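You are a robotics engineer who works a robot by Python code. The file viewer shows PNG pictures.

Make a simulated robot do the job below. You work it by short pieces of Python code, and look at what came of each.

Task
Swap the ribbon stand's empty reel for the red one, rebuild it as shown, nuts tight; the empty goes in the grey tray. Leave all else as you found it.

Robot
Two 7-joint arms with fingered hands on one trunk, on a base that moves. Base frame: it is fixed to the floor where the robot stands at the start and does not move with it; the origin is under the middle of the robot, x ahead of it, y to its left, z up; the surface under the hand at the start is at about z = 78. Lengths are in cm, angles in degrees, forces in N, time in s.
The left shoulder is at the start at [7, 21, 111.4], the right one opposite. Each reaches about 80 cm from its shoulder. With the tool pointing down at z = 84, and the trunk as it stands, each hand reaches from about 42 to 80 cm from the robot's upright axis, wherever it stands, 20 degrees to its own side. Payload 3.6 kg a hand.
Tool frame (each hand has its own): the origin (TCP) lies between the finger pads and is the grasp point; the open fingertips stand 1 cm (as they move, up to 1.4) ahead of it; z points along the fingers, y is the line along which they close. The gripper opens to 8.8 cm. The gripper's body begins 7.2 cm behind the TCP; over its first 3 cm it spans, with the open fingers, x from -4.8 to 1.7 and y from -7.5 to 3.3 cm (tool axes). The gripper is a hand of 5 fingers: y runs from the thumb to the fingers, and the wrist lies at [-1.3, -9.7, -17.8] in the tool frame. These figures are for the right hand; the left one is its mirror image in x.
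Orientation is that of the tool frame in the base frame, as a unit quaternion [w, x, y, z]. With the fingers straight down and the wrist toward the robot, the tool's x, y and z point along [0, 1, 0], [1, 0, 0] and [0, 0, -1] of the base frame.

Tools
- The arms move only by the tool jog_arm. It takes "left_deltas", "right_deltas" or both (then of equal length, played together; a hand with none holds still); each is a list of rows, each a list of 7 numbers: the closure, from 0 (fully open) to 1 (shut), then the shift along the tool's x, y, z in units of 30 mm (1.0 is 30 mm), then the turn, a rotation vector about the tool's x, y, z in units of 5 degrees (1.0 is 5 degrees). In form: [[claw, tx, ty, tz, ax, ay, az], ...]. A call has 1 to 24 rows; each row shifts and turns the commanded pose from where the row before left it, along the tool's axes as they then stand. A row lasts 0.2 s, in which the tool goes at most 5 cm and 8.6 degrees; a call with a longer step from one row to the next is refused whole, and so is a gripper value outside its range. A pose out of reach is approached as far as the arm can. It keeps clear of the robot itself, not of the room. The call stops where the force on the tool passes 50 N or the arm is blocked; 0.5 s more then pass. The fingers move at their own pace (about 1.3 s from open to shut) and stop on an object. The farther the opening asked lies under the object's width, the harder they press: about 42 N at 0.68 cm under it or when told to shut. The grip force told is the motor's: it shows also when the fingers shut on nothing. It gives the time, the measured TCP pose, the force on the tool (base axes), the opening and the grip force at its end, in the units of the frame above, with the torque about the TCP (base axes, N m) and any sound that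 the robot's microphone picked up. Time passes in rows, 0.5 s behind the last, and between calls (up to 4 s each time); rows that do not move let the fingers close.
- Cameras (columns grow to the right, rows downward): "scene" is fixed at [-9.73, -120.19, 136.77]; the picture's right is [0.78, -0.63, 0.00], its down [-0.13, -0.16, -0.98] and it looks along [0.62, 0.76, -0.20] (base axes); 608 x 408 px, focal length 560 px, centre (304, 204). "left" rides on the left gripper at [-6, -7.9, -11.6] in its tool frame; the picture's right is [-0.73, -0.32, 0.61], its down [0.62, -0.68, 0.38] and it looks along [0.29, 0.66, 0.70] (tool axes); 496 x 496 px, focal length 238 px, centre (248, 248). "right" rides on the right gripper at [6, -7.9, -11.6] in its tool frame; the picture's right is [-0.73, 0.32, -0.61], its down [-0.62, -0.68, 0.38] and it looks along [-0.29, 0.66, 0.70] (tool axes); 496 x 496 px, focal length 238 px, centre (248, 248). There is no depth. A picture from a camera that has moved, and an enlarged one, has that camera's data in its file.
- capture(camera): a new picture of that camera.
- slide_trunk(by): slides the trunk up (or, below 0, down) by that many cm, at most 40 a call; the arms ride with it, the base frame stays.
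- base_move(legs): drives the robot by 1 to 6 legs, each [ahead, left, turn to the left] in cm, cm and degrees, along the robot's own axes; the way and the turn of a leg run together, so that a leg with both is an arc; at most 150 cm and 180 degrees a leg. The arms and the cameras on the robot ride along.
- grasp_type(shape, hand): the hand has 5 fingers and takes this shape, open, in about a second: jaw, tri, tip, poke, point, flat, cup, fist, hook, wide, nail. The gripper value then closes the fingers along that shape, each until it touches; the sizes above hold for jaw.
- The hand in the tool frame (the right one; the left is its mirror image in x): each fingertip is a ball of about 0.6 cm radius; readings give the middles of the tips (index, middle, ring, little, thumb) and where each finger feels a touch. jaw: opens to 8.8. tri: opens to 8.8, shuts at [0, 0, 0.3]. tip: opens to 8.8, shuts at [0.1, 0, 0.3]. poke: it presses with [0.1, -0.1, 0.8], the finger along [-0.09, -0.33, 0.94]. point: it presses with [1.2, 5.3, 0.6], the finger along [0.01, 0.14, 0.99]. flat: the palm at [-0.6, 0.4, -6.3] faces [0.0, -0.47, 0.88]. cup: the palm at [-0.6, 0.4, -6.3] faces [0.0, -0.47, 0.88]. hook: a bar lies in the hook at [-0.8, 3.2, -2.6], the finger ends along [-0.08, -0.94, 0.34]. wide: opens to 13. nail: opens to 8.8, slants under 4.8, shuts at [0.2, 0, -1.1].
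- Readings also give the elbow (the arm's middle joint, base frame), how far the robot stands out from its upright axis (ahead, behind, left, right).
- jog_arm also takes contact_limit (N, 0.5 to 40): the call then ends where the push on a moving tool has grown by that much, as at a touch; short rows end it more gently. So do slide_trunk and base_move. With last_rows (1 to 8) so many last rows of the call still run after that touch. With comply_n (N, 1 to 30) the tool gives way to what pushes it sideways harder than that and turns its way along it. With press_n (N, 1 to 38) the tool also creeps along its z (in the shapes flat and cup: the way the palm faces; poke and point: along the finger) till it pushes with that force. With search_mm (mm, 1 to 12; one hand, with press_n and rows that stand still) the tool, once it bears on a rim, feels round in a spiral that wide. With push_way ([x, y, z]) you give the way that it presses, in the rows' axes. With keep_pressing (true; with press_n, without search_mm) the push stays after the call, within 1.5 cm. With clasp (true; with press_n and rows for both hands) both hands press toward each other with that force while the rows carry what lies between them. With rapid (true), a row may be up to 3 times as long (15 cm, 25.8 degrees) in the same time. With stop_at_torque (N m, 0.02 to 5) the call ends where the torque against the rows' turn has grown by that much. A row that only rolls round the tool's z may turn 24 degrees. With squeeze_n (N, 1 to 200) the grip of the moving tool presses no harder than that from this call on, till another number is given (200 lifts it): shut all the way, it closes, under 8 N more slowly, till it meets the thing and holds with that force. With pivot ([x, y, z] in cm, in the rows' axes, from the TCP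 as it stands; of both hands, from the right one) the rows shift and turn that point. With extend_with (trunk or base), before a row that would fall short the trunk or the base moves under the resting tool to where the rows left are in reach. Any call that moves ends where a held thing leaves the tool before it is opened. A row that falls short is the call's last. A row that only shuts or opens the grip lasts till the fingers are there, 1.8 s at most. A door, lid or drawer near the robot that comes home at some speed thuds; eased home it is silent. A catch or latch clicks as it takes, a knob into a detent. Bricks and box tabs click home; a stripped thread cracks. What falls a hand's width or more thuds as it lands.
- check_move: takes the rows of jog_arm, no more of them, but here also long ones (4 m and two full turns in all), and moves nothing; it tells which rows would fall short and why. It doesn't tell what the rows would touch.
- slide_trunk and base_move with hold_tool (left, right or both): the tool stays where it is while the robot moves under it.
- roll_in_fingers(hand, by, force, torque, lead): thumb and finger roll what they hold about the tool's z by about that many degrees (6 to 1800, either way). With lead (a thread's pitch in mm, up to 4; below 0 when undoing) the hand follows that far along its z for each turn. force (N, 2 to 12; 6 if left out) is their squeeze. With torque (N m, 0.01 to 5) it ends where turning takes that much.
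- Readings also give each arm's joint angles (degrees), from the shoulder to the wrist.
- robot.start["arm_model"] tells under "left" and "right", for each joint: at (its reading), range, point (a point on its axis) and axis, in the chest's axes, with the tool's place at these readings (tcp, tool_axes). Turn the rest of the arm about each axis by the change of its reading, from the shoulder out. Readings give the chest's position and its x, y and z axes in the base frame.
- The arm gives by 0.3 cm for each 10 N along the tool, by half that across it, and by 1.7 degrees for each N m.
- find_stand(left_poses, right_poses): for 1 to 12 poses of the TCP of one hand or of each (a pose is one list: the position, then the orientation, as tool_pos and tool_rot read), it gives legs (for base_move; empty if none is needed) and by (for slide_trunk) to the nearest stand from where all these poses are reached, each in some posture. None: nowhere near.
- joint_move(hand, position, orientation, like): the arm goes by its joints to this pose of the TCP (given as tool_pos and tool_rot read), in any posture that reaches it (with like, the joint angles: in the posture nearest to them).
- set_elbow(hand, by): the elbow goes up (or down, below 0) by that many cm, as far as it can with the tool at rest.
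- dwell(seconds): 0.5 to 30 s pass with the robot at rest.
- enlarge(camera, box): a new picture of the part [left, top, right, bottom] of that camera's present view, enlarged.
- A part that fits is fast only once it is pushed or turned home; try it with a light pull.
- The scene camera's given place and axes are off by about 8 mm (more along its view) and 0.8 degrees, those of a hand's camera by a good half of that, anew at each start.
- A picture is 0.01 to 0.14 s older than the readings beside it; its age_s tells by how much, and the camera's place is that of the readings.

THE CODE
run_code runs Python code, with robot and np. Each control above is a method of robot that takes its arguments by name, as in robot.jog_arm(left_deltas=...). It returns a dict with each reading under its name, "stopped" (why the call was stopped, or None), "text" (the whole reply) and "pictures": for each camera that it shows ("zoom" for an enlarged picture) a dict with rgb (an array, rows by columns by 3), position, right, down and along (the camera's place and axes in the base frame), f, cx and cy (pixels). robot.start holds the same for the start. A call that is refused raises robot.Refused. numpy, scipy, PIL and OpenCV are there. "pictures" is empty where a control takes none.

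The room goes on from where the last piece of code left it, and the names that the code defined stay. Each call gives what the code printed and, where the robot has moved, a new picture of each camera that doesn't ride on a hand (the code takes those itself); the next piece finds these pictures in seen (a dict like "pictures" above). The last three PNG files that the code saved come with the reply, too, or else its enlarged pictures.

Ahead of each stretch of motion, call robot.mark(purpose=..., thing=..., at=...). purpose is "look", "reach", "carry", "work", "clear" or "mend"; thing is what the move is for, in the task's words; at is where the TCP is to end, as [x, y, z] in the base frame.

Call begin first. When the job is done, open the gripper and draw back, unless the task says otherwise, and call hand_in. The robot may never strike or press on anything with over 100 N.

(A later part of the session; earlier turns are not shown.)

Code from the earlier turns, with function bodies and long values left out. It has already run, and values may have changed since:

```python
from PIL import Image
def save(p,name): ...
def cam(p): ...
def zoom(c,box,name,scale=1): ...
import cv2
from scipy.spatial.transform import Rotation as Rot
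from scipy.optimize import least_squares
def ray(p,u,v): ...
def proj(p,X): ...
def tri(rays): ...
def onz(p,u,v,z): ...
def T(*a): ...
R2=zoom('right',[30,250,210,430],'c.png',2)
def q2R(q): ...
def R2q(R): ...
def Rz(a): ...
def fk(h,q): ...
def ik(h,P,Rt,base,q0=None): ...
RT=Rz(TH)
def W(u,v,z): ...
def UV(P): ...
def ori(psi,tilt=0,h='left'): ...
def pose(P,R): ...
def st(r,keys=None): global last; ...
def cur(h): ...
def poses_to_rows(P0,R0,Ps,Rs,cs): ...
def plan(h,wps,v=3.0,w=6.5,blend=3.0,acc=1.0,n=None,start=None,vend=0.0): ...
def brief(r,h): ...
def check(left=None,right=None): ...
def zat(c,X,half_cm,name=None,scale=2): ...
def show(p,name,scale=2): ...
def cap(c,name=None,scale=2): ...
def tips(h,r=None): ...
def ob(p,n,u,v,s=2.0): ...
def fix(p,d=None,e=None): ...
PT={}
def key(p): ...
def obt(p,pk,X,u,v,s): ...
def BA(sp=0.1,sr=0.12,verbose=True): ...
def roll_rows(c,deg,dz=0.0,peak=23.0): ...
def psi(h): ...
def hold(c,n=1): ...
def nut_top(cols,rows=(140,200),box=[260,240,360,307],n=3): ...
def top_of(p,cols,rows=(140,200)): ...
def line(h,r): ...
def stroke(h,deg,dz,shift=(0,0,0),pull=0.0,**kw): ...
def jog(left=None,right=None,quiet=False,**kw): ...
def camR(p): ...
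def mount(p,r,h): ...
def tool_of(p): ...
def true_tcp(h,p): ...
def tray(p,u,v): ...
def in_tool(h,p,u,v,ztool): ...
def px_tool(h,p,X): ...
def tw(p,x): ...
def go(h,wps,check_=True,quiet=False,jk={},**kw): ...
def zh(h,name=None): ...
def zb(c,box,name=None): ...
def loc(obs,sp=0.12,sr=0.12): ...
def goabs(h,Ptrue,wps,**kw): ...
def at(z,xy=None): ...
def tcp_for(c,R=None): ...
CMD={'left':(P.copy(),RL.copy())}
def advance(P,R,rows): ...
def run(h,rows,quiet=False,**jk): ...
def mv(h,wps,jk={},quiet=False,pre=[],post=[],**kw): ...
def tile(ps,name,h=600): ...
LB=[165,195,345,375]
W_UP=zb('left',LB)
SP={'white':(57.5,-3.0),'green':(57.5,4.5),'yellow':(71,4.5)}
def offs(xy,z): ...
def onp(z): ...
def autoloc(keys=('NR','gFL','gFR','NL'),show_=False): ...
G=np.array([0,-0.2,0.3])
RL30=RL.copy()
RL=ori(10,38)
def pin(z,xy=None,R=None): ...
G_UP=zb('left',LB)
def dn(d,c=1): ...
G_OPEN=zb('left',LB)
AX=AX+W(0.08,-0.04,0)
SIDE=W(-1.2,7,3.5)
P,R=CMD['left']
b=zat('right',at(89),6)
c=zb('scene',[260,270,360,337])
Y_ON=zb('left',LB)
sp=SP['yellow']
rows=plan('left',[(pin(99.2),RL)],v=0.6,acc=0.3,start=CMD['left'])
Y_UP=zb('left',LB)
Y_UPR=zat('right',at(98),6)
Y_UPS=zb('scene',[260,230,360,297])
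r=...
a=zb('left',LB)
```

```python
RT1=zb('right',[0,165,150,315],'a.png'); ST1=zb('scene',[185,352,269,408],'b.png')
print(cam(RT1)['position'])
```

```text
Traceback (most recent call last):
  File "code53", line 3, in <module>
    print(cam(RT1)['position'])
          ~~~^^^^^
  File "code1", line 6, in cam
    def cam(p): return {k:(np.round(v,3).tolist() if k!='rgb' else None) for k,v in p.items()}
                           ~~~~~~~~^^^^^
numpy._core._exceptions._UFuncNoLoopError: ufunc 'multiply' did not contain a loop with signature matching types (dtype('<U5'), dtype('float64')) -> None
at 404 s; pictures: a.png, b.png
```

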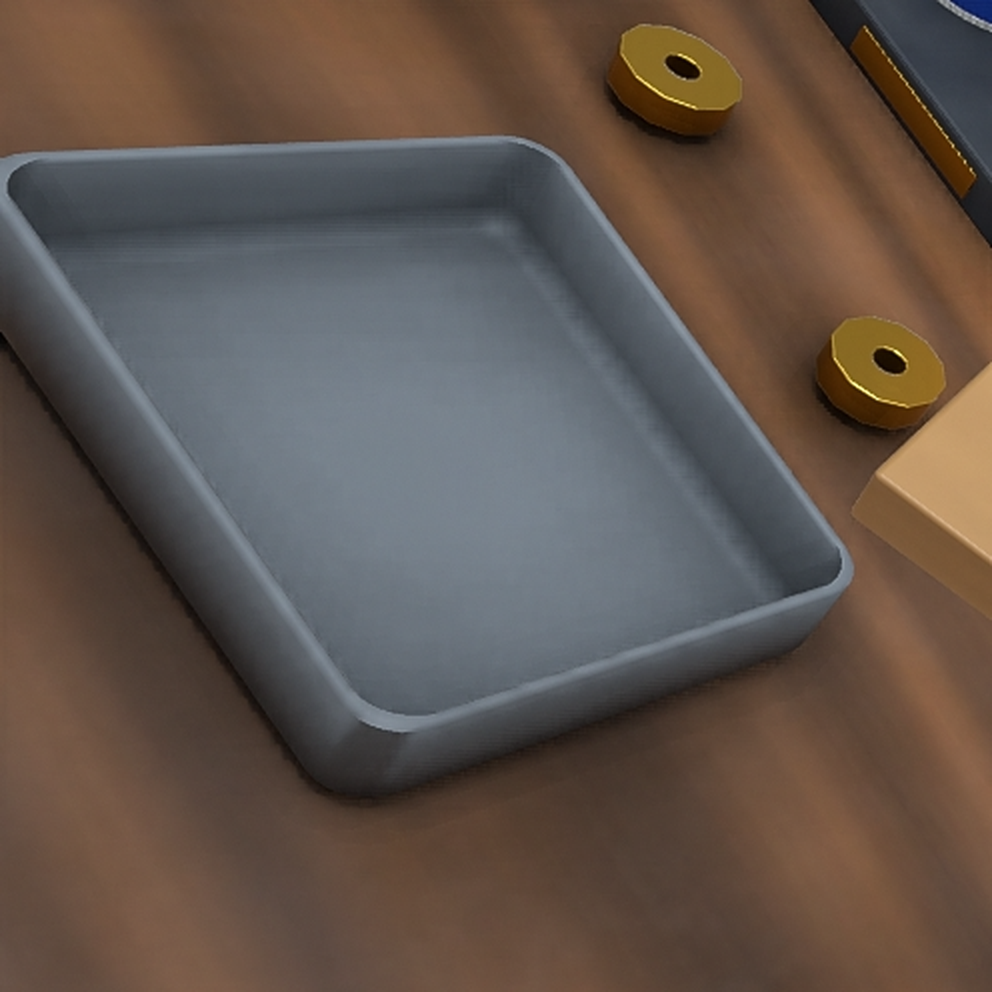

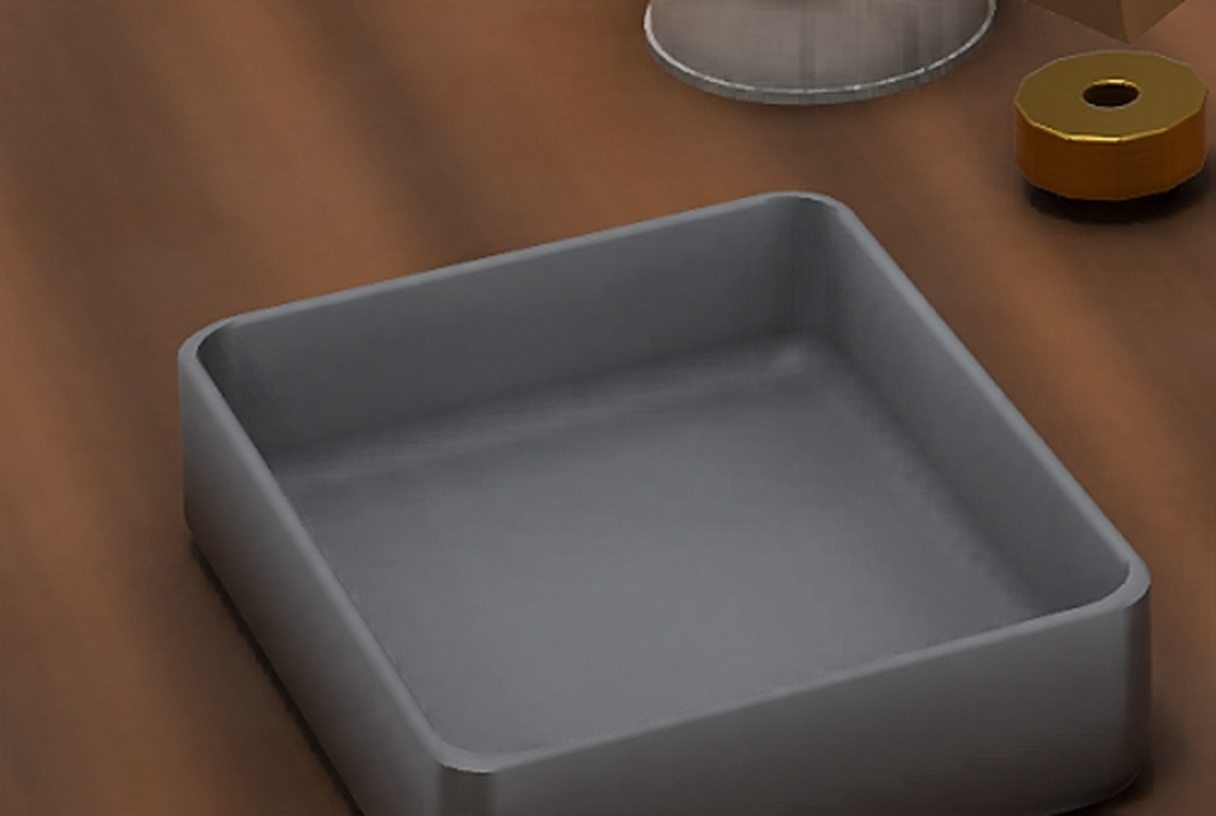

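```python
def T2(*a):
    X,e=tri([ray(fix(p),u/2,v/2) for p,u,v in a]); return UV(X),e
R2['cam']='right'
print('far-left',T2((RT1,535,148),(ST1,820,198),(R2,520,104)))
print('far-right',T2((RT1,846,572),(ST1,1136,583),(R2,888,487)))
print('near-right',T2((RT1,385,720),(ST1,462,763),(R2,570,876)))
print('near-left',T2((RT1,5,170),(ST1,196,343),(R2,82,425)))
print('nutL',T2((RT1,682,67),(ST1,1110,94)))
for nm,pts in (('far',[(585,200),(825,535)]),('near',[(40,235),(345,685)]),('left',[(60,158),(490,146)]),('right',[(440,712),(810,590)])):
    print(nm,[UV(onz(fix(RT1),u/2,v/2,80.9)) for u,v in pts])
base=(0.3,-14.4,-13.44,111.5); q0=np.array(last['left_joint angles'])
for nm,xy,z in (('red',(64.43,-31.16),79.35),('red up',(64.43,-31.16),86),('tray',(49,-22),79.7),('tray up',(49,-22),88)):
    for ps in (-10,0,10,25,40):
        R=ori(ps,38); q,e,el=ik('left',W(*xy,z)-R@G,R,base,q0); print(nm,ps,q.round(0),round(e,2))
```

```text
far-left (array([ 53.47, -13.89,  80.92]), array([0.1 , 0.12, 0.07]))
far-right (array([ 53.68, -26.12,  81.1 ]), array([0.11, 0.11, 0.12]))
near-right (array([ 44.49, -26.26,  81.  ]), array([0.17, 0.09, 0.14]))
near-left (array([ 44.21, -14.25,  81.07]), array([0.11, 0.04, 0.09]))
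nutL (array([ 59.32, -10.45,  79.77]), array([0.03, 0.03]))
far [array([ 53.72, -15.53,  80.9 ]), array([ 53.92, -25.15,  80.9 ])]
near [array([ 44.23, -15.68,  80.9 ]), array([ 44.37, -25.55,  80.9 ])]
left [array([ 45.17, -13.98,  80.9 ]), array([ 52.5 , -13.92,  80.9 ])]
right [array([ 45.37, -26.54,  80.9 ]), array([ 52.82, -26.32,  80.9 ])]
red -10 [  87.   -9. -132.   52.   85.   -6.   86.] 0.0
red 0 [  85.   -6. -125.   58.   44.  -20.  126.] 0.0
red 10 [  91.  -13. -137.   61.   39.  -26.  154.] 0.0
red 25 [  95.  -23. -147.   61.   52.  -35.  167.] 0.0
red 40 [  89.  -23. -136.   54.   55.  -53.  162.] 0.0
red up -10 [ 102.  -11. -143.   61.  113.   -2.   75.] 0.0
red up 0 [  99.   -7. -131.   67.   53.  -18.  131.] 0.0
red up 10 [ 105.  -15. -142.   69.   49.  -23.  157.] 0.0
red up 25 [ 109.  -23. -147.   69.   61.  -33.  166.] 0.0
red up 40 [ 102.  -23. -137.   63.   65.  -52.  162.] 0.0
tray -10 [  80.   25. -114.  109.   16.  -37.  128.] 0.0
tray 0 [  84.   21. -120.  111.   12.  -49.  146.] 0.0
tray 10 [  96.    8. -134.  113.   13.  -57.  172.] 0.0
tray 25 [  89.    6. -126.  112.   21.  -74.  172.] 0.0
tray 40 [  86.    5. -120.  108.   29.  -81.  172.] 1.88
tray up -10 [ 102.   22. -123.  116.   24.  -35.  141.] 0.0
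tray up 0 [ 111.   13. -131.  119.   20.  -44.  164.] 0.0
tray up 10 [ 112.    8. -131.  121.   25.  -54.  172.] 0.0
tray up 25 [ 104.    7. -123.  120.   34.  -73.  172.] 0.0
tray up 40 [ 101.    5. -117.  115.   44.  -81.  172.] 1.81
at 404 s; pictures: none, as the robot has not moved
```

```python
robot.mark(purpose='clear',thing='yellow reel with its spacer',at=[float(x) for x in pin(84,SP['yellow'])])
r=run('left',[dn(0.04)]+hold(0.2),quiet=True); Y_OPEN=zb('left',LB); Y_PARK=CMD['left']
robot.mark(purpose='reach',thing='empty reel',at=[float(x) for x in pin(84.72)])
P,R=CMD['left']
r=mv('left',[(P+[0,0,8],),(pin(84.72)+W(-0.7,4,2.6),),(pin(84.72),)],v=2.2,blend=[3,2],acc=0.6,post=hold(0.2,1))
a=zb('left',LB); b=zat('right',at(85.5),6); c=zb('scene',[260,285,360,352]); tile([Y_OPEN,a,b,c],'a.png',420)
assert np.linalg.norm(r['left_wrist_force'])<3
r=run('left',hold(1)+hold(1,2),squeeze_n=7); print(r['left_fingertips'])
a=zb('left',LB); b=zat('right',at(85.5),6); c=zb('scene',[260,285,360,352]); tile([a,b,c],'b.png',496)
```

```text
cmd [71.11  4.7  79.55] read-cmd [ 0.07 -0.07 -0.14]
t=409.0 left uvz=[71.98 -5.93 84.78] z-axis=[ 0.11 -0.6  -0.79] y-axis=[0.98 0.17 0.  ] F=[-0.34 -0.29  0.7 ] tq=[0.03, 0.0, 0.01] w=6.98 gf=0.0 q=[90.8, 28.8, -116.4, 72.7, 66.0, -17.9, 91.7]
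    right_touch : [[0.83, 1.36, 0.41], [-0.8, 1.42, 0.3], None, None, [0.1, -1.61, 0.21]]
    left joints allow a turn about the tool's z of : [70.0, -80.0]
   cmd [72.01 -5.82 84.96] read-cmd [-0.03 -0.11 -0.18]
t=410.8 left uvz=[72.   -5.95 84.78] z-axis=[ 0.11 -0.6  -0.79] y-axis=[0.98 0.17 0.  ] F=[-0.07 -0.12  0.1 ] tq=[-0.02, 0.03, 0.03] w=3.73 gf=2.8 q=[90.7, 28.7, -116.4, 72.7, 65.9, -17.8, 91.7]
    left_mean force : [-0.17, 0.11, 0.05]
    left_touch : [[0.15, 2.51, -0.02], None, None, None, [-0.01, -2.74, -0.53]]
    right_mean force : [-0.07, 0.09, -0.3]
    right_touch : [[0.78, 1.47, 0.39], [-0.86, 1.44, 0.25], None, None, [0.15, -1.61, 0.24]]
    left joints allow a turn about the tool's z of : [70.0, -80.0]
   cmd [72.01 -5.82 84.96] read-cmd [-0.01 -0.13 -0.18]
[[-0.03, 2.39, 0.3], [0.7, -0.3, -4.56], [2.06, -0.64, -5.17], [2.96, -0.72, -5.57], [0.02, -2.66, 0.27]]
at 411 s; pictures: scene, a.png, b.png
```

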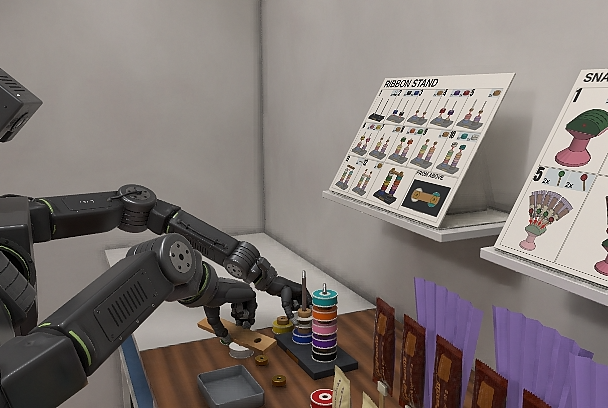

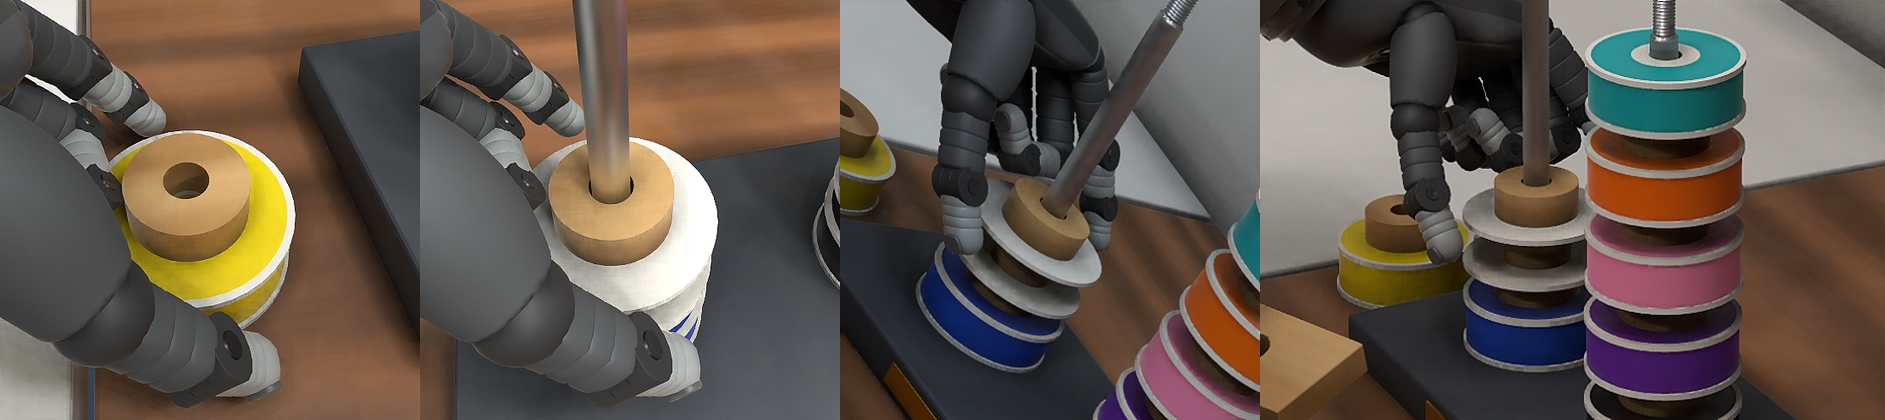

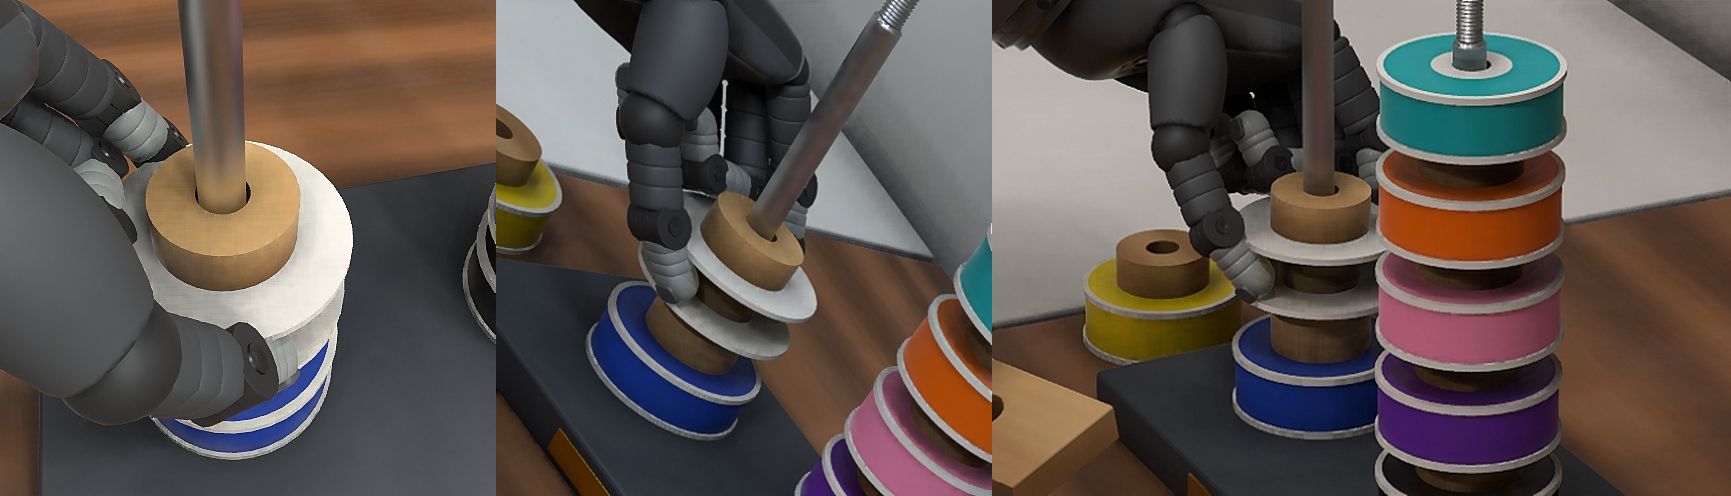

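```python
robot.mark(purpose='carry',thing='empty reel',at=[float(x) for x in pin(80,(49.2,-22))])
rows=plan('left',[(pin(96.6),RL)],v=0.6,acc=0.3,start=CMD['left']); print(len(rows))
r=run('left',rows,contact_limit=4); print(r['left_fingertips'])
a=zb('left',LB); b=zat('right',at(97),6); c=zb('scene',[260,235,360,302]); tile([a,b,c],'a.png',496)
```

```text
22
t=416.3 left uvz=[71.88 -6.08 96.82] z-axis=[ 0.11 -0.6  -0.79] y-axis=[0.98 0.17 0.  ] F=[ 0.58  0.56 -0.3 ] tq=[-0.05, -0.01, 0.02] w=3.83 gf=4.8 q=[104.5, 31.4, -115.4, 78.6, 83.7, -27.0, 80.5]
    left_touch : [[0.21, 2.5, 0.2], [1.12, 1.1, -2.28], None, None, [0.02, -2.65, -0.47]]
    right_touch : [[0.63, 1.42, 0.33], [-0.62, 1.37, 0.28], None, None, [0.04, -1.68, 0.24]]
    left joints allow a turn about the tool's z of : [10.0, -80.0]
   cmd [72.01 -5.82 96.84] read-cmd [-0.13 -0.26 -0.02]
[[-0.03, 2.39, 0.3], [0.65, -0.2, -4.65], [2.14, -0.34, -5.31], [3.12, -0.46, -5.85], [0.05, -2.74, 0.19]]
at 416 s; pictures: scene, a.png
```

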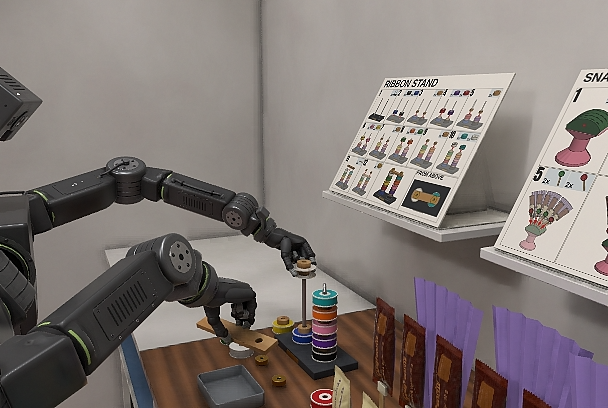

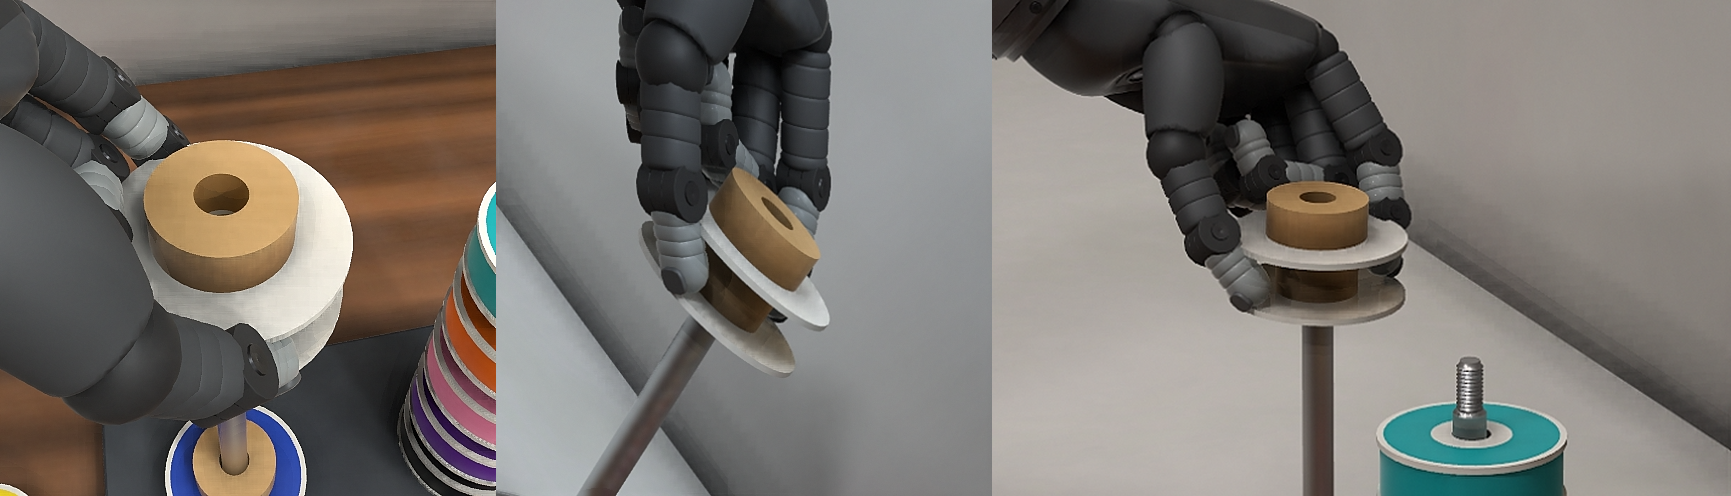

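```python
RTR=ori(6,38); TRAY=(49.25,-22.2)
def dnR(d,R,c=1): return [c,*[float(x) for x in R.T@[0,0,-d]/3],0,0,0]
r=mv('left',[(pin(100.0),RL),(pin(99.5,(60,-11)),RL),(pin(91,TRAY,RTR),RTR),(pin(83.5,TRAY,RTR),RTR)],v=2.4,blend=[1.0,5,4],acc=0.45)
a=cap('left'); b=zat('right',W(49,-21,81),10); c=zb('scene',[165,315,305,408]); tile([a,b,c],'a.png',560); print(r['left_fingertips'])
```

```text
t=421.4 left uvz=[ 49.38 -22.24  83.87] z-axis=[ 0.06 -0.61 -0.79] y-axis=[0.99 0.1  0.  ] F=[-0.51 -0.02 -0.1 ] tq=[-0.02, -0.01, -0.03] w=3.82 gf=4.8 q=[88.3, 20.2, -115.5, 116.8, 19.3, -58.2, 146.1]
    left_touch : [[0.03, 2.45, 0.04], [1.13, 1.12, -2.31], None, None, [-0.03, -2.67, -0.53]]
    right_touch : [[0.83, 1.38, 0.34], [-0.73, 1.37, 0.24], None, None, [0.18, -1.6, 0.16]]
    left joints allow a turn about the tool's z of : [360.0, -70.0]
   cmd [ 49.37 -22.01  83.74] read-cmd [ 0.01 -0.23  0.13]
[[-0.05, 2.3, 0.25], [0.69, -0.15, -4.82], [2.09, -0.42, -5.37], [3.05, -0.57, -5.88], [-0.02, -2.6, 0.17]]
at 421 s; pictures: scene, a.png
```

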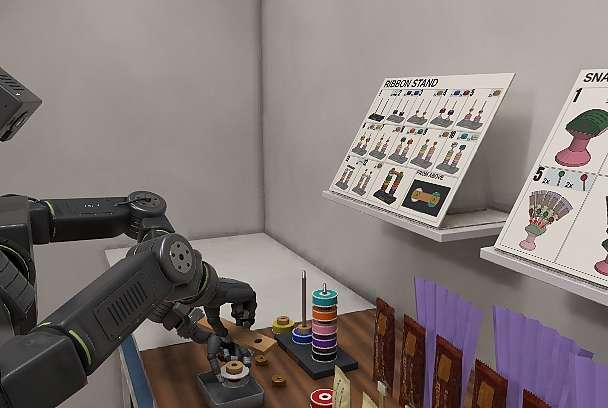

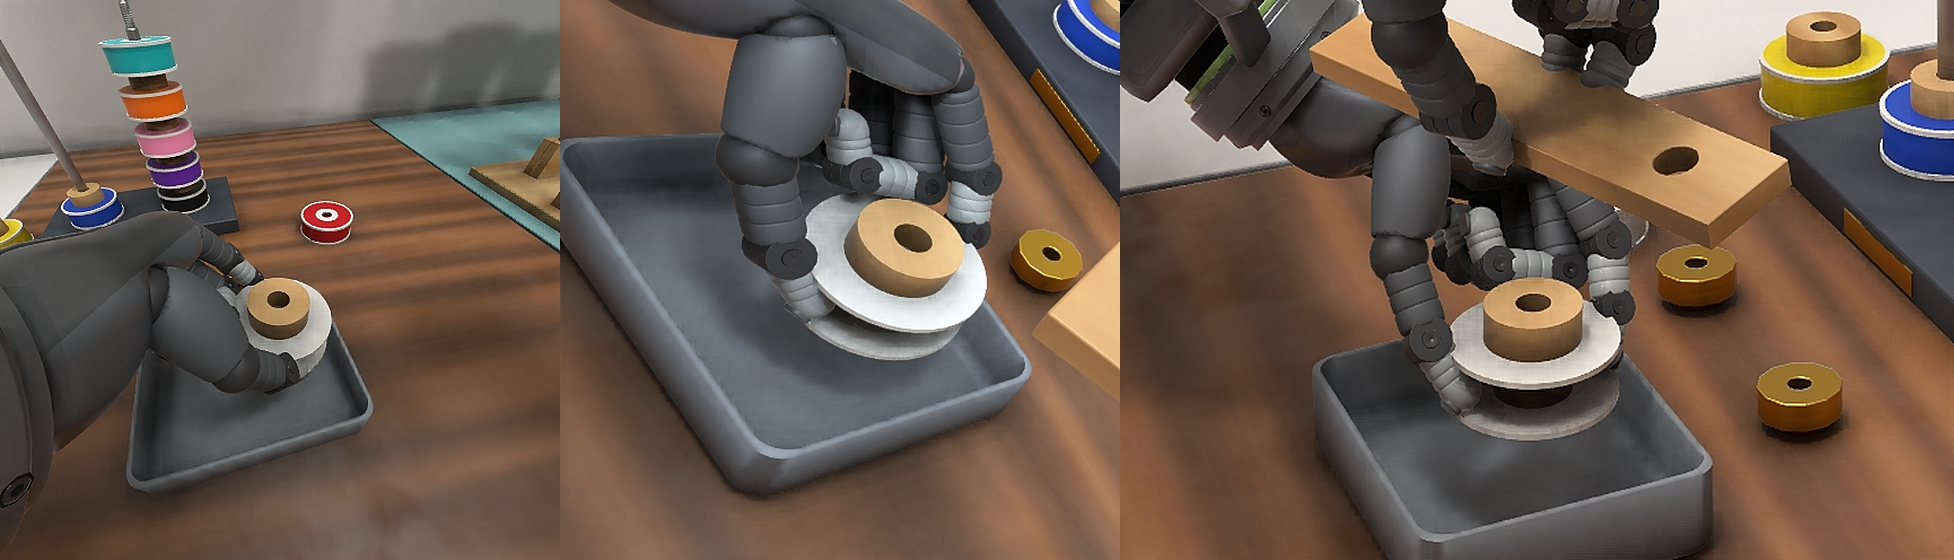

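```python
r=mv('left',[(pin(79.8,(49.2,-22.15),RTR),RTR)],v=0.5,acc=0.2,jk=dict(contact_limit=1.5))
a=zb('left',LB); b=zat('right',W(49,-22,80),7)
robot.mark(purpose='clear',thing='empty reel',at=[float(x) for x in pin(81.1,TRAY,RTR)])
r=run('left',[[0.5,0,-0.05/3,0,0,0,0],[0.42,0,-0.05/3,0,0,0,0],[0.34,0,-0.05/3,0,0,0,0]]+hold(0.34,2)); print(r['left_fingertips'])
E1=zb('left',LB); E1R=zat('right',W(49,-22,80),7); E1S=zb('scene',[185,345,279,408]); tile([a,b],'a.png',420); tile([E1,E1R,E1S],'b.png',496)
```

```text
t=423.8 left uvz=[ 49.3  -22.33  80.06] z-axis=[ 0.06 -0.61 -0.79] y-axis=[ 0.99  0.11 -0.  ] F=[ 0.68  0.99 -0.8 ] tq=[0.02, -0.02, -0.01] w=3.81 gf=5.1 q=[81.5, 20.3, -115.1, 113.2, 13.8, -57.4, 144.9]
    left_touch : [[-0.03, 2.53, -0.02], [1.06, 1.14, -2.3], None, None, [-0.07, -2.74, -0.41]]
    right_touch : [[0.86, 1.4, 0.33], [-0.77, 1.41, 0.25], None, None, [0.13, -1.54, 0.14]]
    left joints allow a turn about the tool's z of : [350.0, -70.0]
   cmd [ 49.32 -21.96  80.04] read-cmd [-0.02 -0.37  0.02]
t=426.3 left uvz=[ 49.09 -22.13  79.96] z-axis=[ 0.06 -0.61 -0.79] y-axis=[ 0.99  0.11 -0.  ] F=[ 0.58 -0.27  0.  ] tq=[-0.04, -0.01, -0.01] w=6.04 gf=0.0 q=[81.2, 20.3, -115.0, 113.5, 13.5, -57.9, 145.0]
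    left_mean force : [0.37, 0.24, 0.05]
    right_mean force : [-0.13, -0.02, -0.25]
    right_touch : [[0.69, 1.46, 0.27], [-0.78, 1.36, 0.33], None, None, [0.17, -1.66, 0.2]]
    left joints allow a turn about the tool's z of : [70.0, -70.0]
   cmd [ 49.17 -21.98  80.04] read-cmd [-0.09 -0.15 -0.08]
[[-0.01, 3.47, 0.26], [0.71, -0.28, -4.04], [2.05, -0.54, -4.66], [3.11, -0.74, -5.16], [0.01, -3.66, 0.32]]
at 426 s; pictures: scene, a.png, b.png
```

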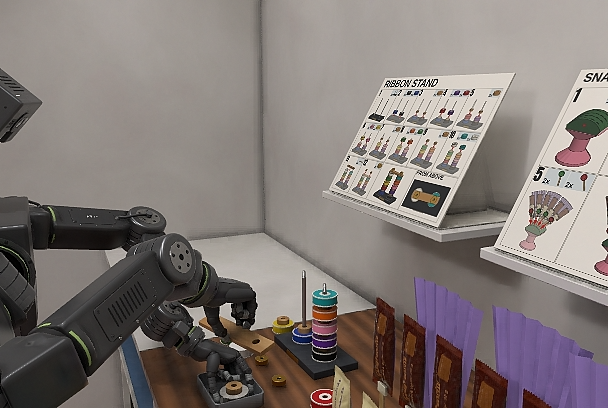

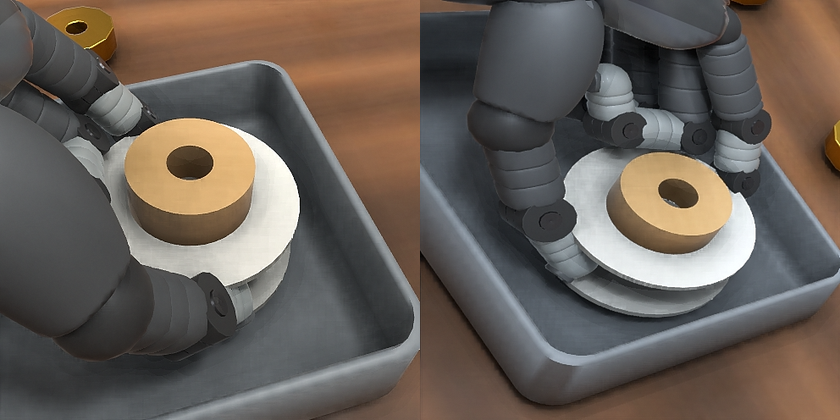

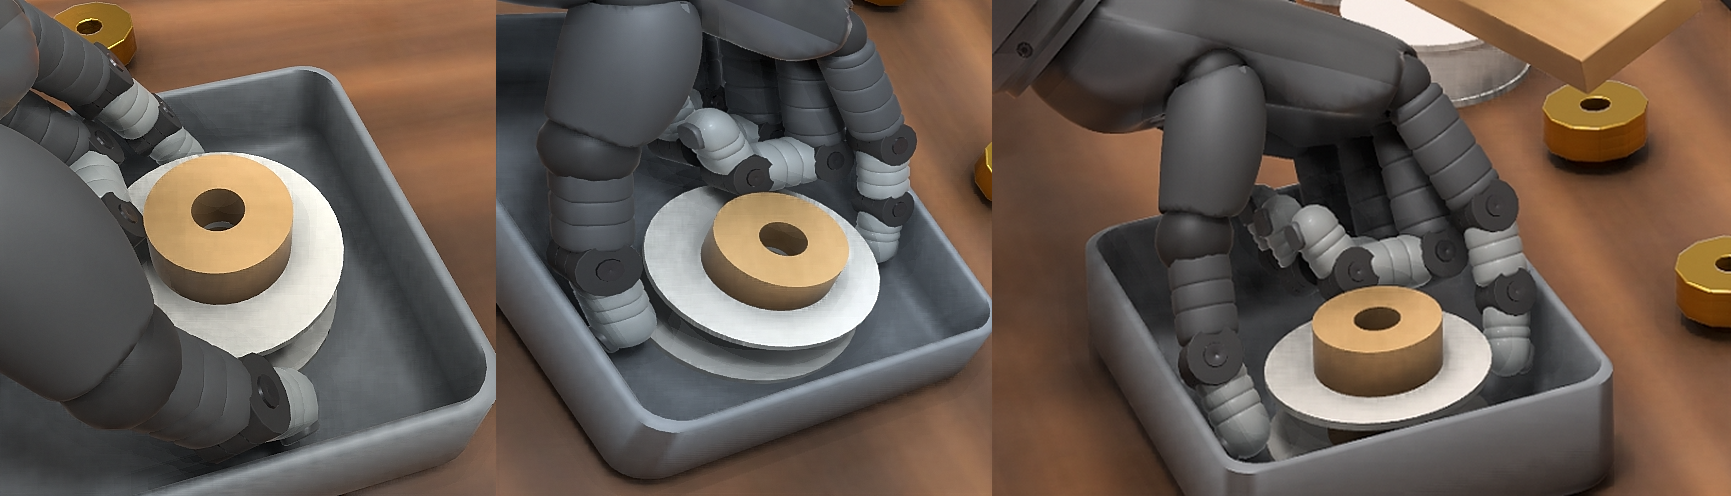

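```python
def T1(*a):
    X,e=tri([ray(fix(p),u,v) for p,u,v in a]); return X,e
X,e=T1((E1,218,209),(E1R,287,239),(E1S,317.5,261.6)); print(UV(X),e)
def rel(p,u,v,h,R=None):
    """where the pixel's ray meets the level h above the pinch centre: offset from the pinch centre, base axes"""
    R=CMD['left'][1] if R is None else R
    o,d=tray(p,2*u,2*v); o=R@(o-G); d=R@d
    return o+d*(h-o[2])/d[2]
from PIL import ImageDraw
def fitcirc(p,circles,c0,R=None,search=7,fit_tilt=False,fixz=False,name=None):
    """circles: [(radius,dz,(a0,a1) angle range in table axes,sign)], c0: centre rel. to pinch centre (base axes)"""
    R=CMD['left'][1] if R is None else R
    im=cv2.GaussianBlur(np.asarray(p['rgb']).astype(np.float32),(0,0),1.0)
    from scipy.ndimage import map_coordinates as mc
    def P2(X): return px_tool('left',p,X@R+G)/2
    def pts(x,r,dz,a):
        Rt=Rot.from_rotvec(RT@np.radians([x[3],x[4],0])).as_matrix()
        return x[:3]+(Rt@RT@np.stack([r*np.cos(a),r*np.sin(a),dz+0*a])).T
    x=np.r_[c0,0,0]; 
    for it in range(3):
        meas=[]; sr=search if it==0 else 3
        for r,dz,(a0,a1) in circles:
            a=np.radians(np.arange(a0,a1,5.0)); q=P2(pts(x,r,dz,a)); t=P2(pts(x,r,dz,a+0.01))-q; t/=np.linalg.norm(t,axis=1)[:,None]; n=np.stack([t[:,1],-t[:,0]],1)
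            s=np.arange(-sr,sr+.01,0.25); Q=q[:,None]+s[None,:,None]*n[:,None]
            v=np.stack([mc(im[...,k],[Q[...,1]-.5,Q[...,0]-.5],order=1) for k in range(3)],-1)
            g=np.linalg.norm(np.gradient(v,axis=1),axis=-1); j=g.argmax(1)
            meas.append((r,dz,a,q+s[j][:,None]*n,n))
        def f(y):
            res=[((P2(pts(y,r,dz,a))-m)*n).sum(1) for r,dz,a,m,n in meas]
            return np.r_[np.concatenate(res),y[3:]*(0.02 if fit_tilt else 100),(y[2]-c0[2])*(1000 if fixz else 0.1)]
        s_=least_squares(f,x,loss='cauchy',f_scale=0.7); x=s_.x
    img=Image.fromarray(np.asarray(p['rgb']).astype(np.uint8)); d=ImageDraw.Draw(img)
    for r,dz,a,m,n in meas:
        for u,v in P2(pts(x,r,dz,a)): d.ellipse([u-1,v-1,u+1,v+1],fill=(255,0,255))
    print('centre rel pinch',UV(x[:3]).round(3),'tilt',x[3:],'median res',np.median(np.abs(s_.fun[:-3])).round(2))
    return x[:3],dict(rgb=np.asarray(img))
print(UV(X-(tool_of(E1)[0]+tool_of(E1)[1]@G)))
SPC=[(1.5,0,(0,360)),(0.58,0,(0,360))]
c1,o1=fitcirc(E1,SPC,rel(E1,218,209,1.7),fit_tilt=True)
c2,o2=fitcirc(Y_UP,SPC,rel(Y_UP,186*496/420,180*496/420,1.85,RL),RL,fit_tilt=True)
c3,o3=fitcirc(Y_UP,[(2.75,0,(200,340))],c2-[0,0,1.2],RL,fit_tilt=False)
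tile([o1,o2,o3],'a.png',496)
```

```text
[ 49.11 -22.31  81.68] [0.07 0.09 0.09]
[0.24 0.1  1.89]
centre rel pinch [-0.36  0.25  2.56] tilt [-0.38  0.23] median res 1.46
centre rel pinch [-0.53  0.2   2.68] tilt [-0.33 -0.02] median res 1.51
centre rel pinch [-0.41  0.25  1.36] tilt [-0.  0.] median res 0.26
at 426 s; pictures: a.png
```

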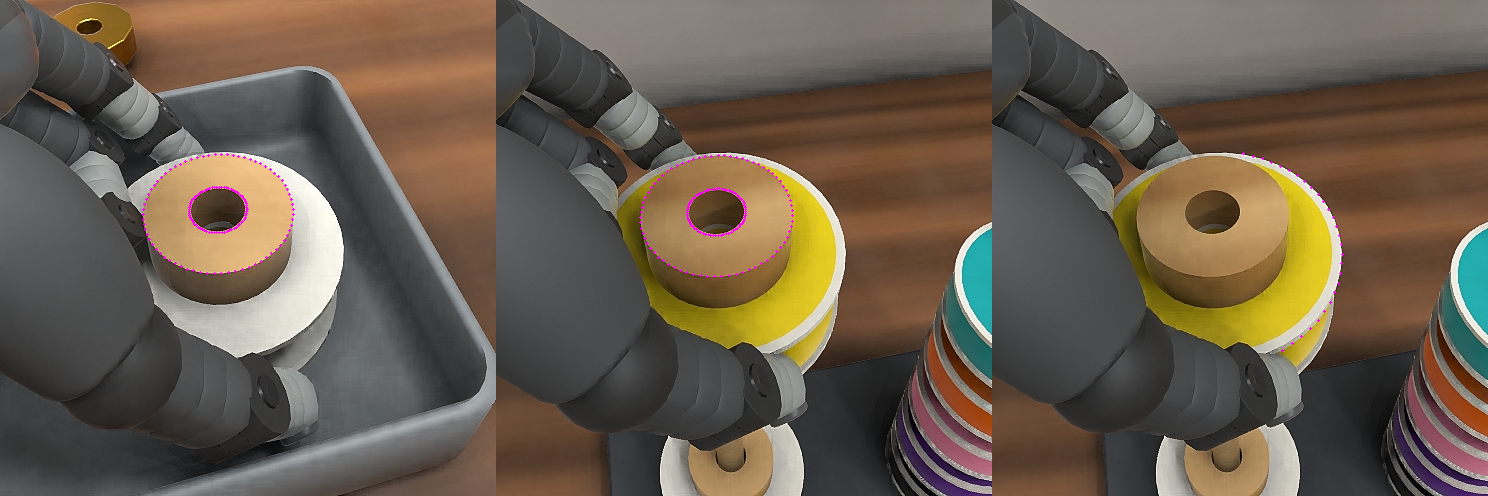

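```python
for ro,ri in ((1.6,0.575),):
    SPC=[(ro,0,(0,360)),(ri,0,(0,360))]
    c1,o1=fitcirc(E1,SPC,rel(E1,218,209,1.7),fit_tilt=True)
    c2,o2=fitcirc(Y_UP,SPC,rel(Y_UP,186*496/420,180*496/420,1.85,RL),RL,fit_tilt=True)
    c4,o4=fitcirc(G_UP,SPC,rel(G_UP,228,215,1.85,RL),RL,fit_tilt=True)
    c3,o3=fitcirc(Y_UP,[(2.7,0,(200,340))],c2-[0,0,1.2],RL,fixz=True)
    c5,o5=fitcirc(G_UP,[(2.7,0,(200,340))],c4-[0,0,1.2],RL,fixz=True)
tile([o1,o2,o3],'a.png',496)
```

```text
centre rel pinch [0.16 0.17 1.89] tilt [-0.5   0.06] median res 0.05
centre rel pinch [-0.01  0.14  2.01] tilt [-0.37 -0.3 ] median res 0.22
centre rel pinch [-0.02 -0.01  1.86] tilt [-0.16 -0.36] median res 0.25
centre rel pinch [-0.01  0.01  0.81] tilt [-0. -0.] median res 0.66
centre rel pinch [ 0.06 -0.    0.66] tilt [-0. -0.] median res 1.12
at 426 s; pictures: a.png
```

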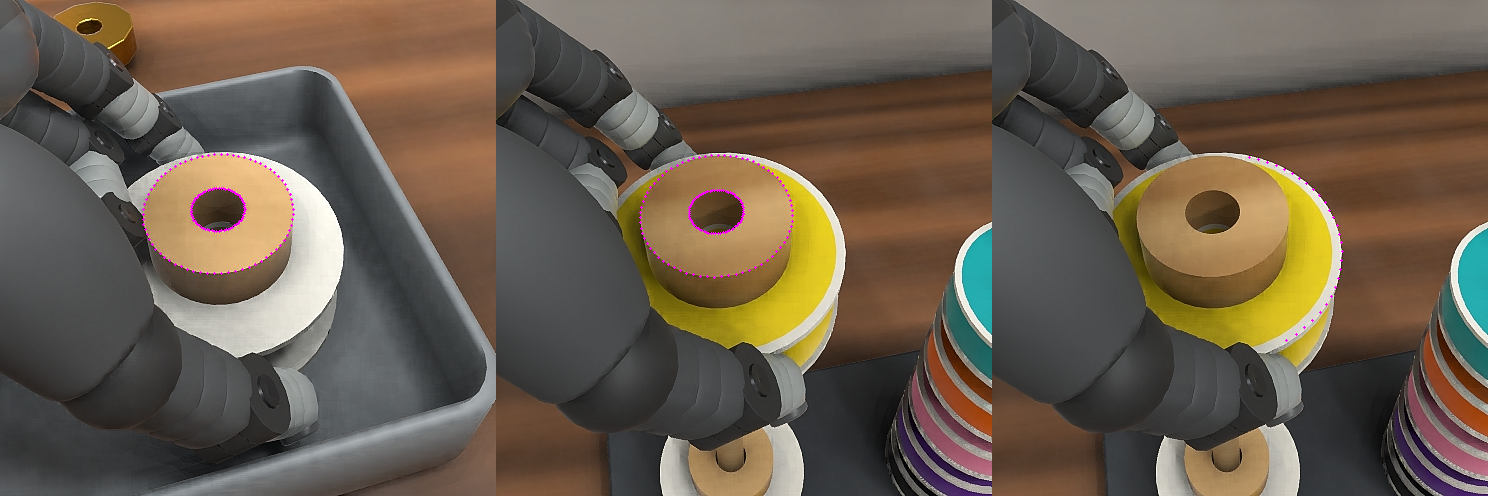

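```python
P,R=CMD['left']; tg=P+c1-[0,0,0.40]+W(-0.05,0,0)
robot.mark(purpose='reach',thing='spacer',at=[float(x) for x in tg])
r=mv('left',[(tg,R,0.34)],v=0.6,acc=0.3,post=hold(0.34,1)+hold(1)+hold(1,2),jk=dict(squeeze_n=8)); print(r['left_fingertips'])
SP1=zb('left',LB); b=zat('right',W(49,-22,81),6)
c1,o1=fitcirc(SP1,SPC,np.array([0,0,0.4]),fit_tilt=True,search=10)
tile([o1,b],'a.png',496)
```

```text
t=429.7 left uvz=[ 49.34 -22.06  81.53] z-axis=[ 0.06 -0.61 -0.79] y-axis=[ 0.99  0.11 -0.  ] F=[0.29 0.48 0.3 ] tq=[0.03, 0.0, 0.01] w=2.61 gf=8.1 q=[82.9, 21.2, -113.9, 114.9, 15.9, -58.1, 143.7]
    left_mean force : [0.06, -0.04, 0.02]
    left_touch : [[-0.03, 1.25, 0.36], None, None, None, [-0.06, -1.6, 0.2]]
    right_mean force : [0.06, 0.12, -0.29]
    right_touch : [[0.62, 1.39, 0.32], [-0.74, 1.4, 0.3], None, None, [0.07, -1.56, 0.09]]
    left joints allow a turn about the tool's z of : [350.0, -70.0]
   cmd [ 49.28 -21.81  81.53] read-cmd [ 0.05 -0.25  0.  ]
[[0.06, 1.61, 0.27], [0.67, -0.32, -4.68], [2.13, -0.56, -5.12], [3.01, -0.63, -5.57], [-0.02, -2.05, 0.22]]
centre rel pinch [-0.01  0.03  0.39] tilt [ 0.06 -0.44] median res 0.22
at 430 s; pictures: scene, a.png
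```

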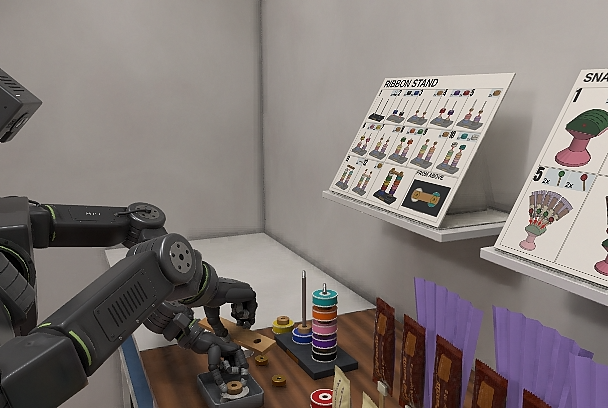

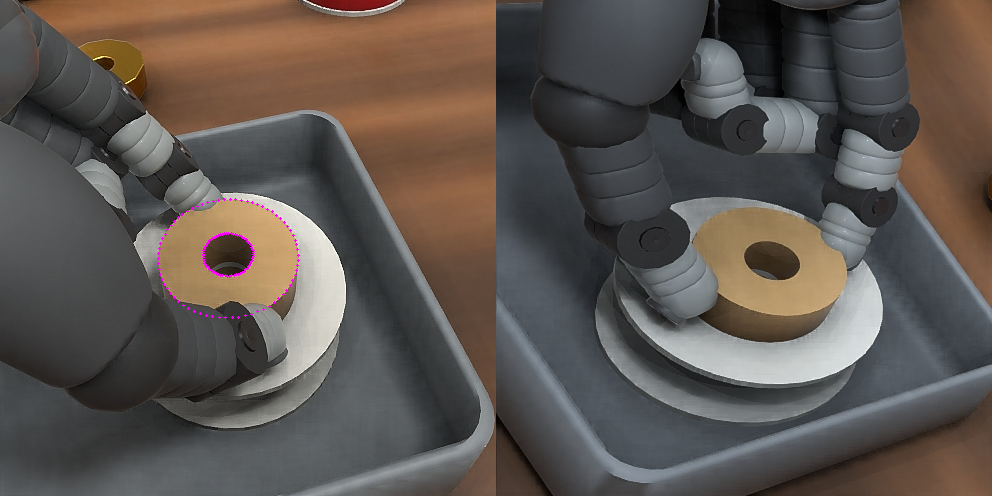

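```python
RED=tuple(UV(PT['red'])[:2]); RR=ori(4,38)
robot.mark(purpose='carry',thing='spacer',at=[float(x) for x in pin(80.85,RED,RR)])
P,R=CMD['left']
r=mv('left',[(P+[0,0,5.5],R),(pin(83.3,RED,RR)+W(-2,3.2,0),RR)],v=2.4,blend=[3],acc=0.5,post=hold(1,1))
SP2=zb('left',[185,195,365,375])
c1,o1=fitcirc(SP2,SPC,np.array([0,0,0.4]),fit_tilt=True,search=8)
c2,o2=fitcirc(SP2,[(1.2,0,(0,360)),(0.575,0,(0,360)),(2.5,0,(180,400))],W(2,-3.2,80.05-83.3),search=12)
tile([o1,o2],'a.png',600)
```

```text
t=433.7 left uvz=[ 62.42 -28.1   83.62] z-axis=[ 0.04 -0.61 -0.79] y-axis=[1.   0.07 0.  ] F=[ 0.63 -0.05 -0.2 ] tq=[0.0, 0.01, -0.02] w=2.61 gf=7.4 q=[86.2, 6.5, -111.8, 78.8, 36.4, -35.7, 126.1]
    left_touch : [[0.08, 1.25, 0.26], None, None, None, [-0.03, -1.55, 0.17]]
    right_touch : [[0.76, 1.46, 0.3], [-0.79, 1.41, 0.35], None, None, [0.11, -1.57, 0.21]]
    left joints allow a turn about the tool's z of : [100.0, -80.0]
   cmd [ 62.56 -27.78  83.54] read-cmd [-0.14 -0.33  0.08]
centre rel pinch [-0.02  0.03  0.41] tilt [ 0.13 -0.18] median res 0.22
centre rel pinch [ 1.83 -2.78 -2.82] tilt [-0.  0.] median res 0.7
at 434 s; pictures: scene, a.png
```

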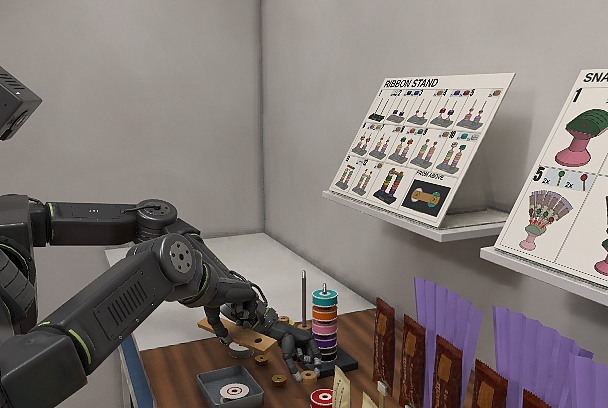

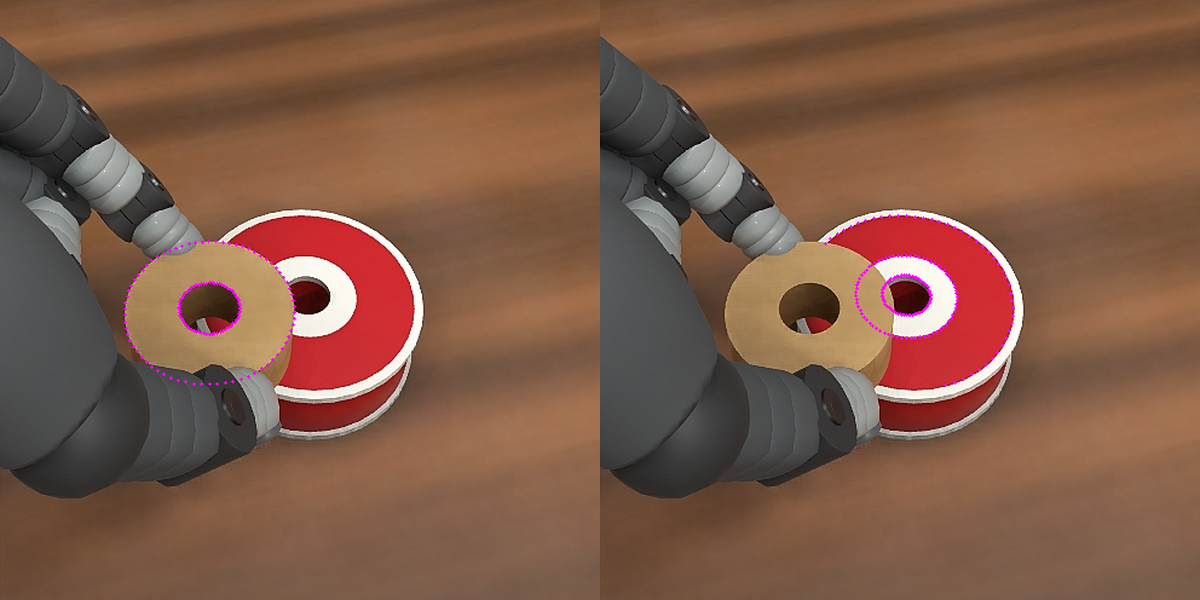

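```python
import io,contextlib
def quietfit(*a,**k):
    buf=io.StringIO()
    with contextlib.redirect_stdout(buf): c,o=fitcirc(*a,**k)
    return c,o,buf.getvalue().strip()
for rr_ in (2.5,2.55,2.6,2.7,2.75,2.8):
    print('Y',rr_,quietfit(Y_UP,[(rr_,0,(195,345))],W(0,0.1,0.81),RL,fixz=True,search=3)[2])
for rr_ in (2.7,2.75,2.8):
    print('W',rr_,quietfit(W_UP,[(rr_,0,(195,395)),(0.575,0,(0,360))],W(0,0,0.95),RL30,search=5)[2])
for hub,rib,out in ((1.2,2.55,2.75),(1.25,2.55,2.75),(1.2,2.6,2.8),(1.25,2.6,2.8),(1.2,2.5,2.7)):
    print('red',hub,rib,out,quietfit(SP2,[(hub,0,(190,400)),(0.575,0,(230,400)),(rib,0,(180,400)),(out,0,(270,400))],c2,search=2.5)[2])
```

```text
Y 2.5 centre rel pinch [-0.01  0.02  0.81] tilt [-0. -0.] median res 0.55
Y 2.55 centre rel pinch [-0.01  0.08  0.81] tilt [-0. -0.] median res 0.26
Y 2.6 centre rel pinch [0.01 0.13 0.81] tilt [ 0. -0.] median res 0.2
Y 2.7 centre rel pinch [0.01 0.01 0.81] tilt [ 0. -0.] median res 0.76
Y 2.75 centre rel pinch [-0.01  0.07  0.81] tilt [-0. -0.] median res 0.5
Y 2.8 centre rel pinch [-0.    0.12  0.81] tilt [ 0. -0.] median res 0.23
W 2.7 centre rel pinch [-0.26  0.07  1.41] tilt [-0.  0.] median res 0.43
W 2.75 centre rel pinch [-0.14  0.09  1.21] tilt [-0.  0.] median res 0.25
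W 2.8 centre rel pinch [-0.    0.11  1.01] tilt [-0.  0.] median res 0.24
red 1.2 2.55 2.75 centre rel pinch [ 1.95 -2.85 -3.03] tilt [-0.  0.] median res 0.24
red 1.25 2.55 2.75 centre rel pinch [ 1.94 -2.84 -3.01] tilt [-0.  0.] median res 0.27
red 1.2 2.6 2.8 centre rel pinch [ 2.16 -2.95 -3.35] tilt [-0.  0.] median res 0.04
red 1.25 2.6 2.8 centre rel pinch [ 2.16 -2.94 -3.35] tilt [-0.  0.] median res 0.25
red 1.2 2.5 2.7 centre rel pinch [ 1.73 -2.73 -2.69] tilt [-0.  0.] median res 0.48
at 434 s; pictures: none, as the robot has not moved
```

```python
REDC=[(1.2,0,(190,400)),(0.575,0,(230,400)),(2.6,0,(180,400)),(2.8,0,(270,400))]
c2,_,s_=quietfit(SP2,REDC,c2,search=4); c2,_,s_=quietfit(SP2,REDC,W(2.16,-2.95,-3.35),search=2.5); print(s_)
P,R=CMD['left']; tg=P+c2-(c1-[0,0,1.2])
r=mv('left',[(tg+[0,0,1.3],R),(tg+[0,0,0.12],R)],v=1.2,blend=[0.8],acc=0.35,post=hold(1,2))
SP3=zb('left',LB)
c1,o1=fitcirc(SP3,SPC,np.array([0,0,0.4]),fit_tilt=True,search=5)
RIM=[(2.6,0,(205,375)),(2.8,0,(265,375))]
c2,o2=fitcirc(SP3,RIM,c1-[0,0,1.32],search=4)
c3,o2=fitcirc(SP3,RIM,c1-[0,0,1.32],search=4,fixz=True)
b=zat('right',W(*RED,81),6); c=zb('scene',[275,341,375,408]); tile([o2,b,c],'a.png',496)
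```

```text
centre rel pinch [ 2.16 -2.95 -3.35] tilt [-0.  0.] median res 0.23
t=435.8 left uvz=[ 64.6  -30.97  81.13] z-axis=[ 0.04 -0.61 -0.79] y-axis=[1.   0.07 0.  ] F=[-0.17  0.68  0.1 ] tq=[0.02, -0.01, 0.01] w=2.66 gf=8.2 q=[81.1, -1.5, -110.9, 63.4, 40.4, -31.0, 119.0]
    left_mean force : [0.13, 0.55, -0.06]
    left_touch : [[0.01, 1.31, 0.34], None, None, None, [0.07, -1.52, 0.19]]
    right_mean force : [-0.1, -0.01, -0.4]
    right_touch : [[0.7, 1.44, 0.37], [-0.79, 1.44, 0.19], None, None, [0.04, -1.57, 0.27]]
    left joints allow a turn about the tool's z of : [80.0, -60.0]
   cmd [ 64.74 -30.76  81.11] read-cmd [-0.13 -0.21  0.02]
centre rel pinch [-0.    0.08  0.43] tilt [0.06 0.51] median res 0.21
centre rel pinch [-0.08  0.01 -0.85] tilt [0. 0.] median res 0.24
centre rel pinch [-0.06 -0.01 -0.89] tilt [-0. -0.] median res 0.25
at 436 s; pictures: scene, a.png
```

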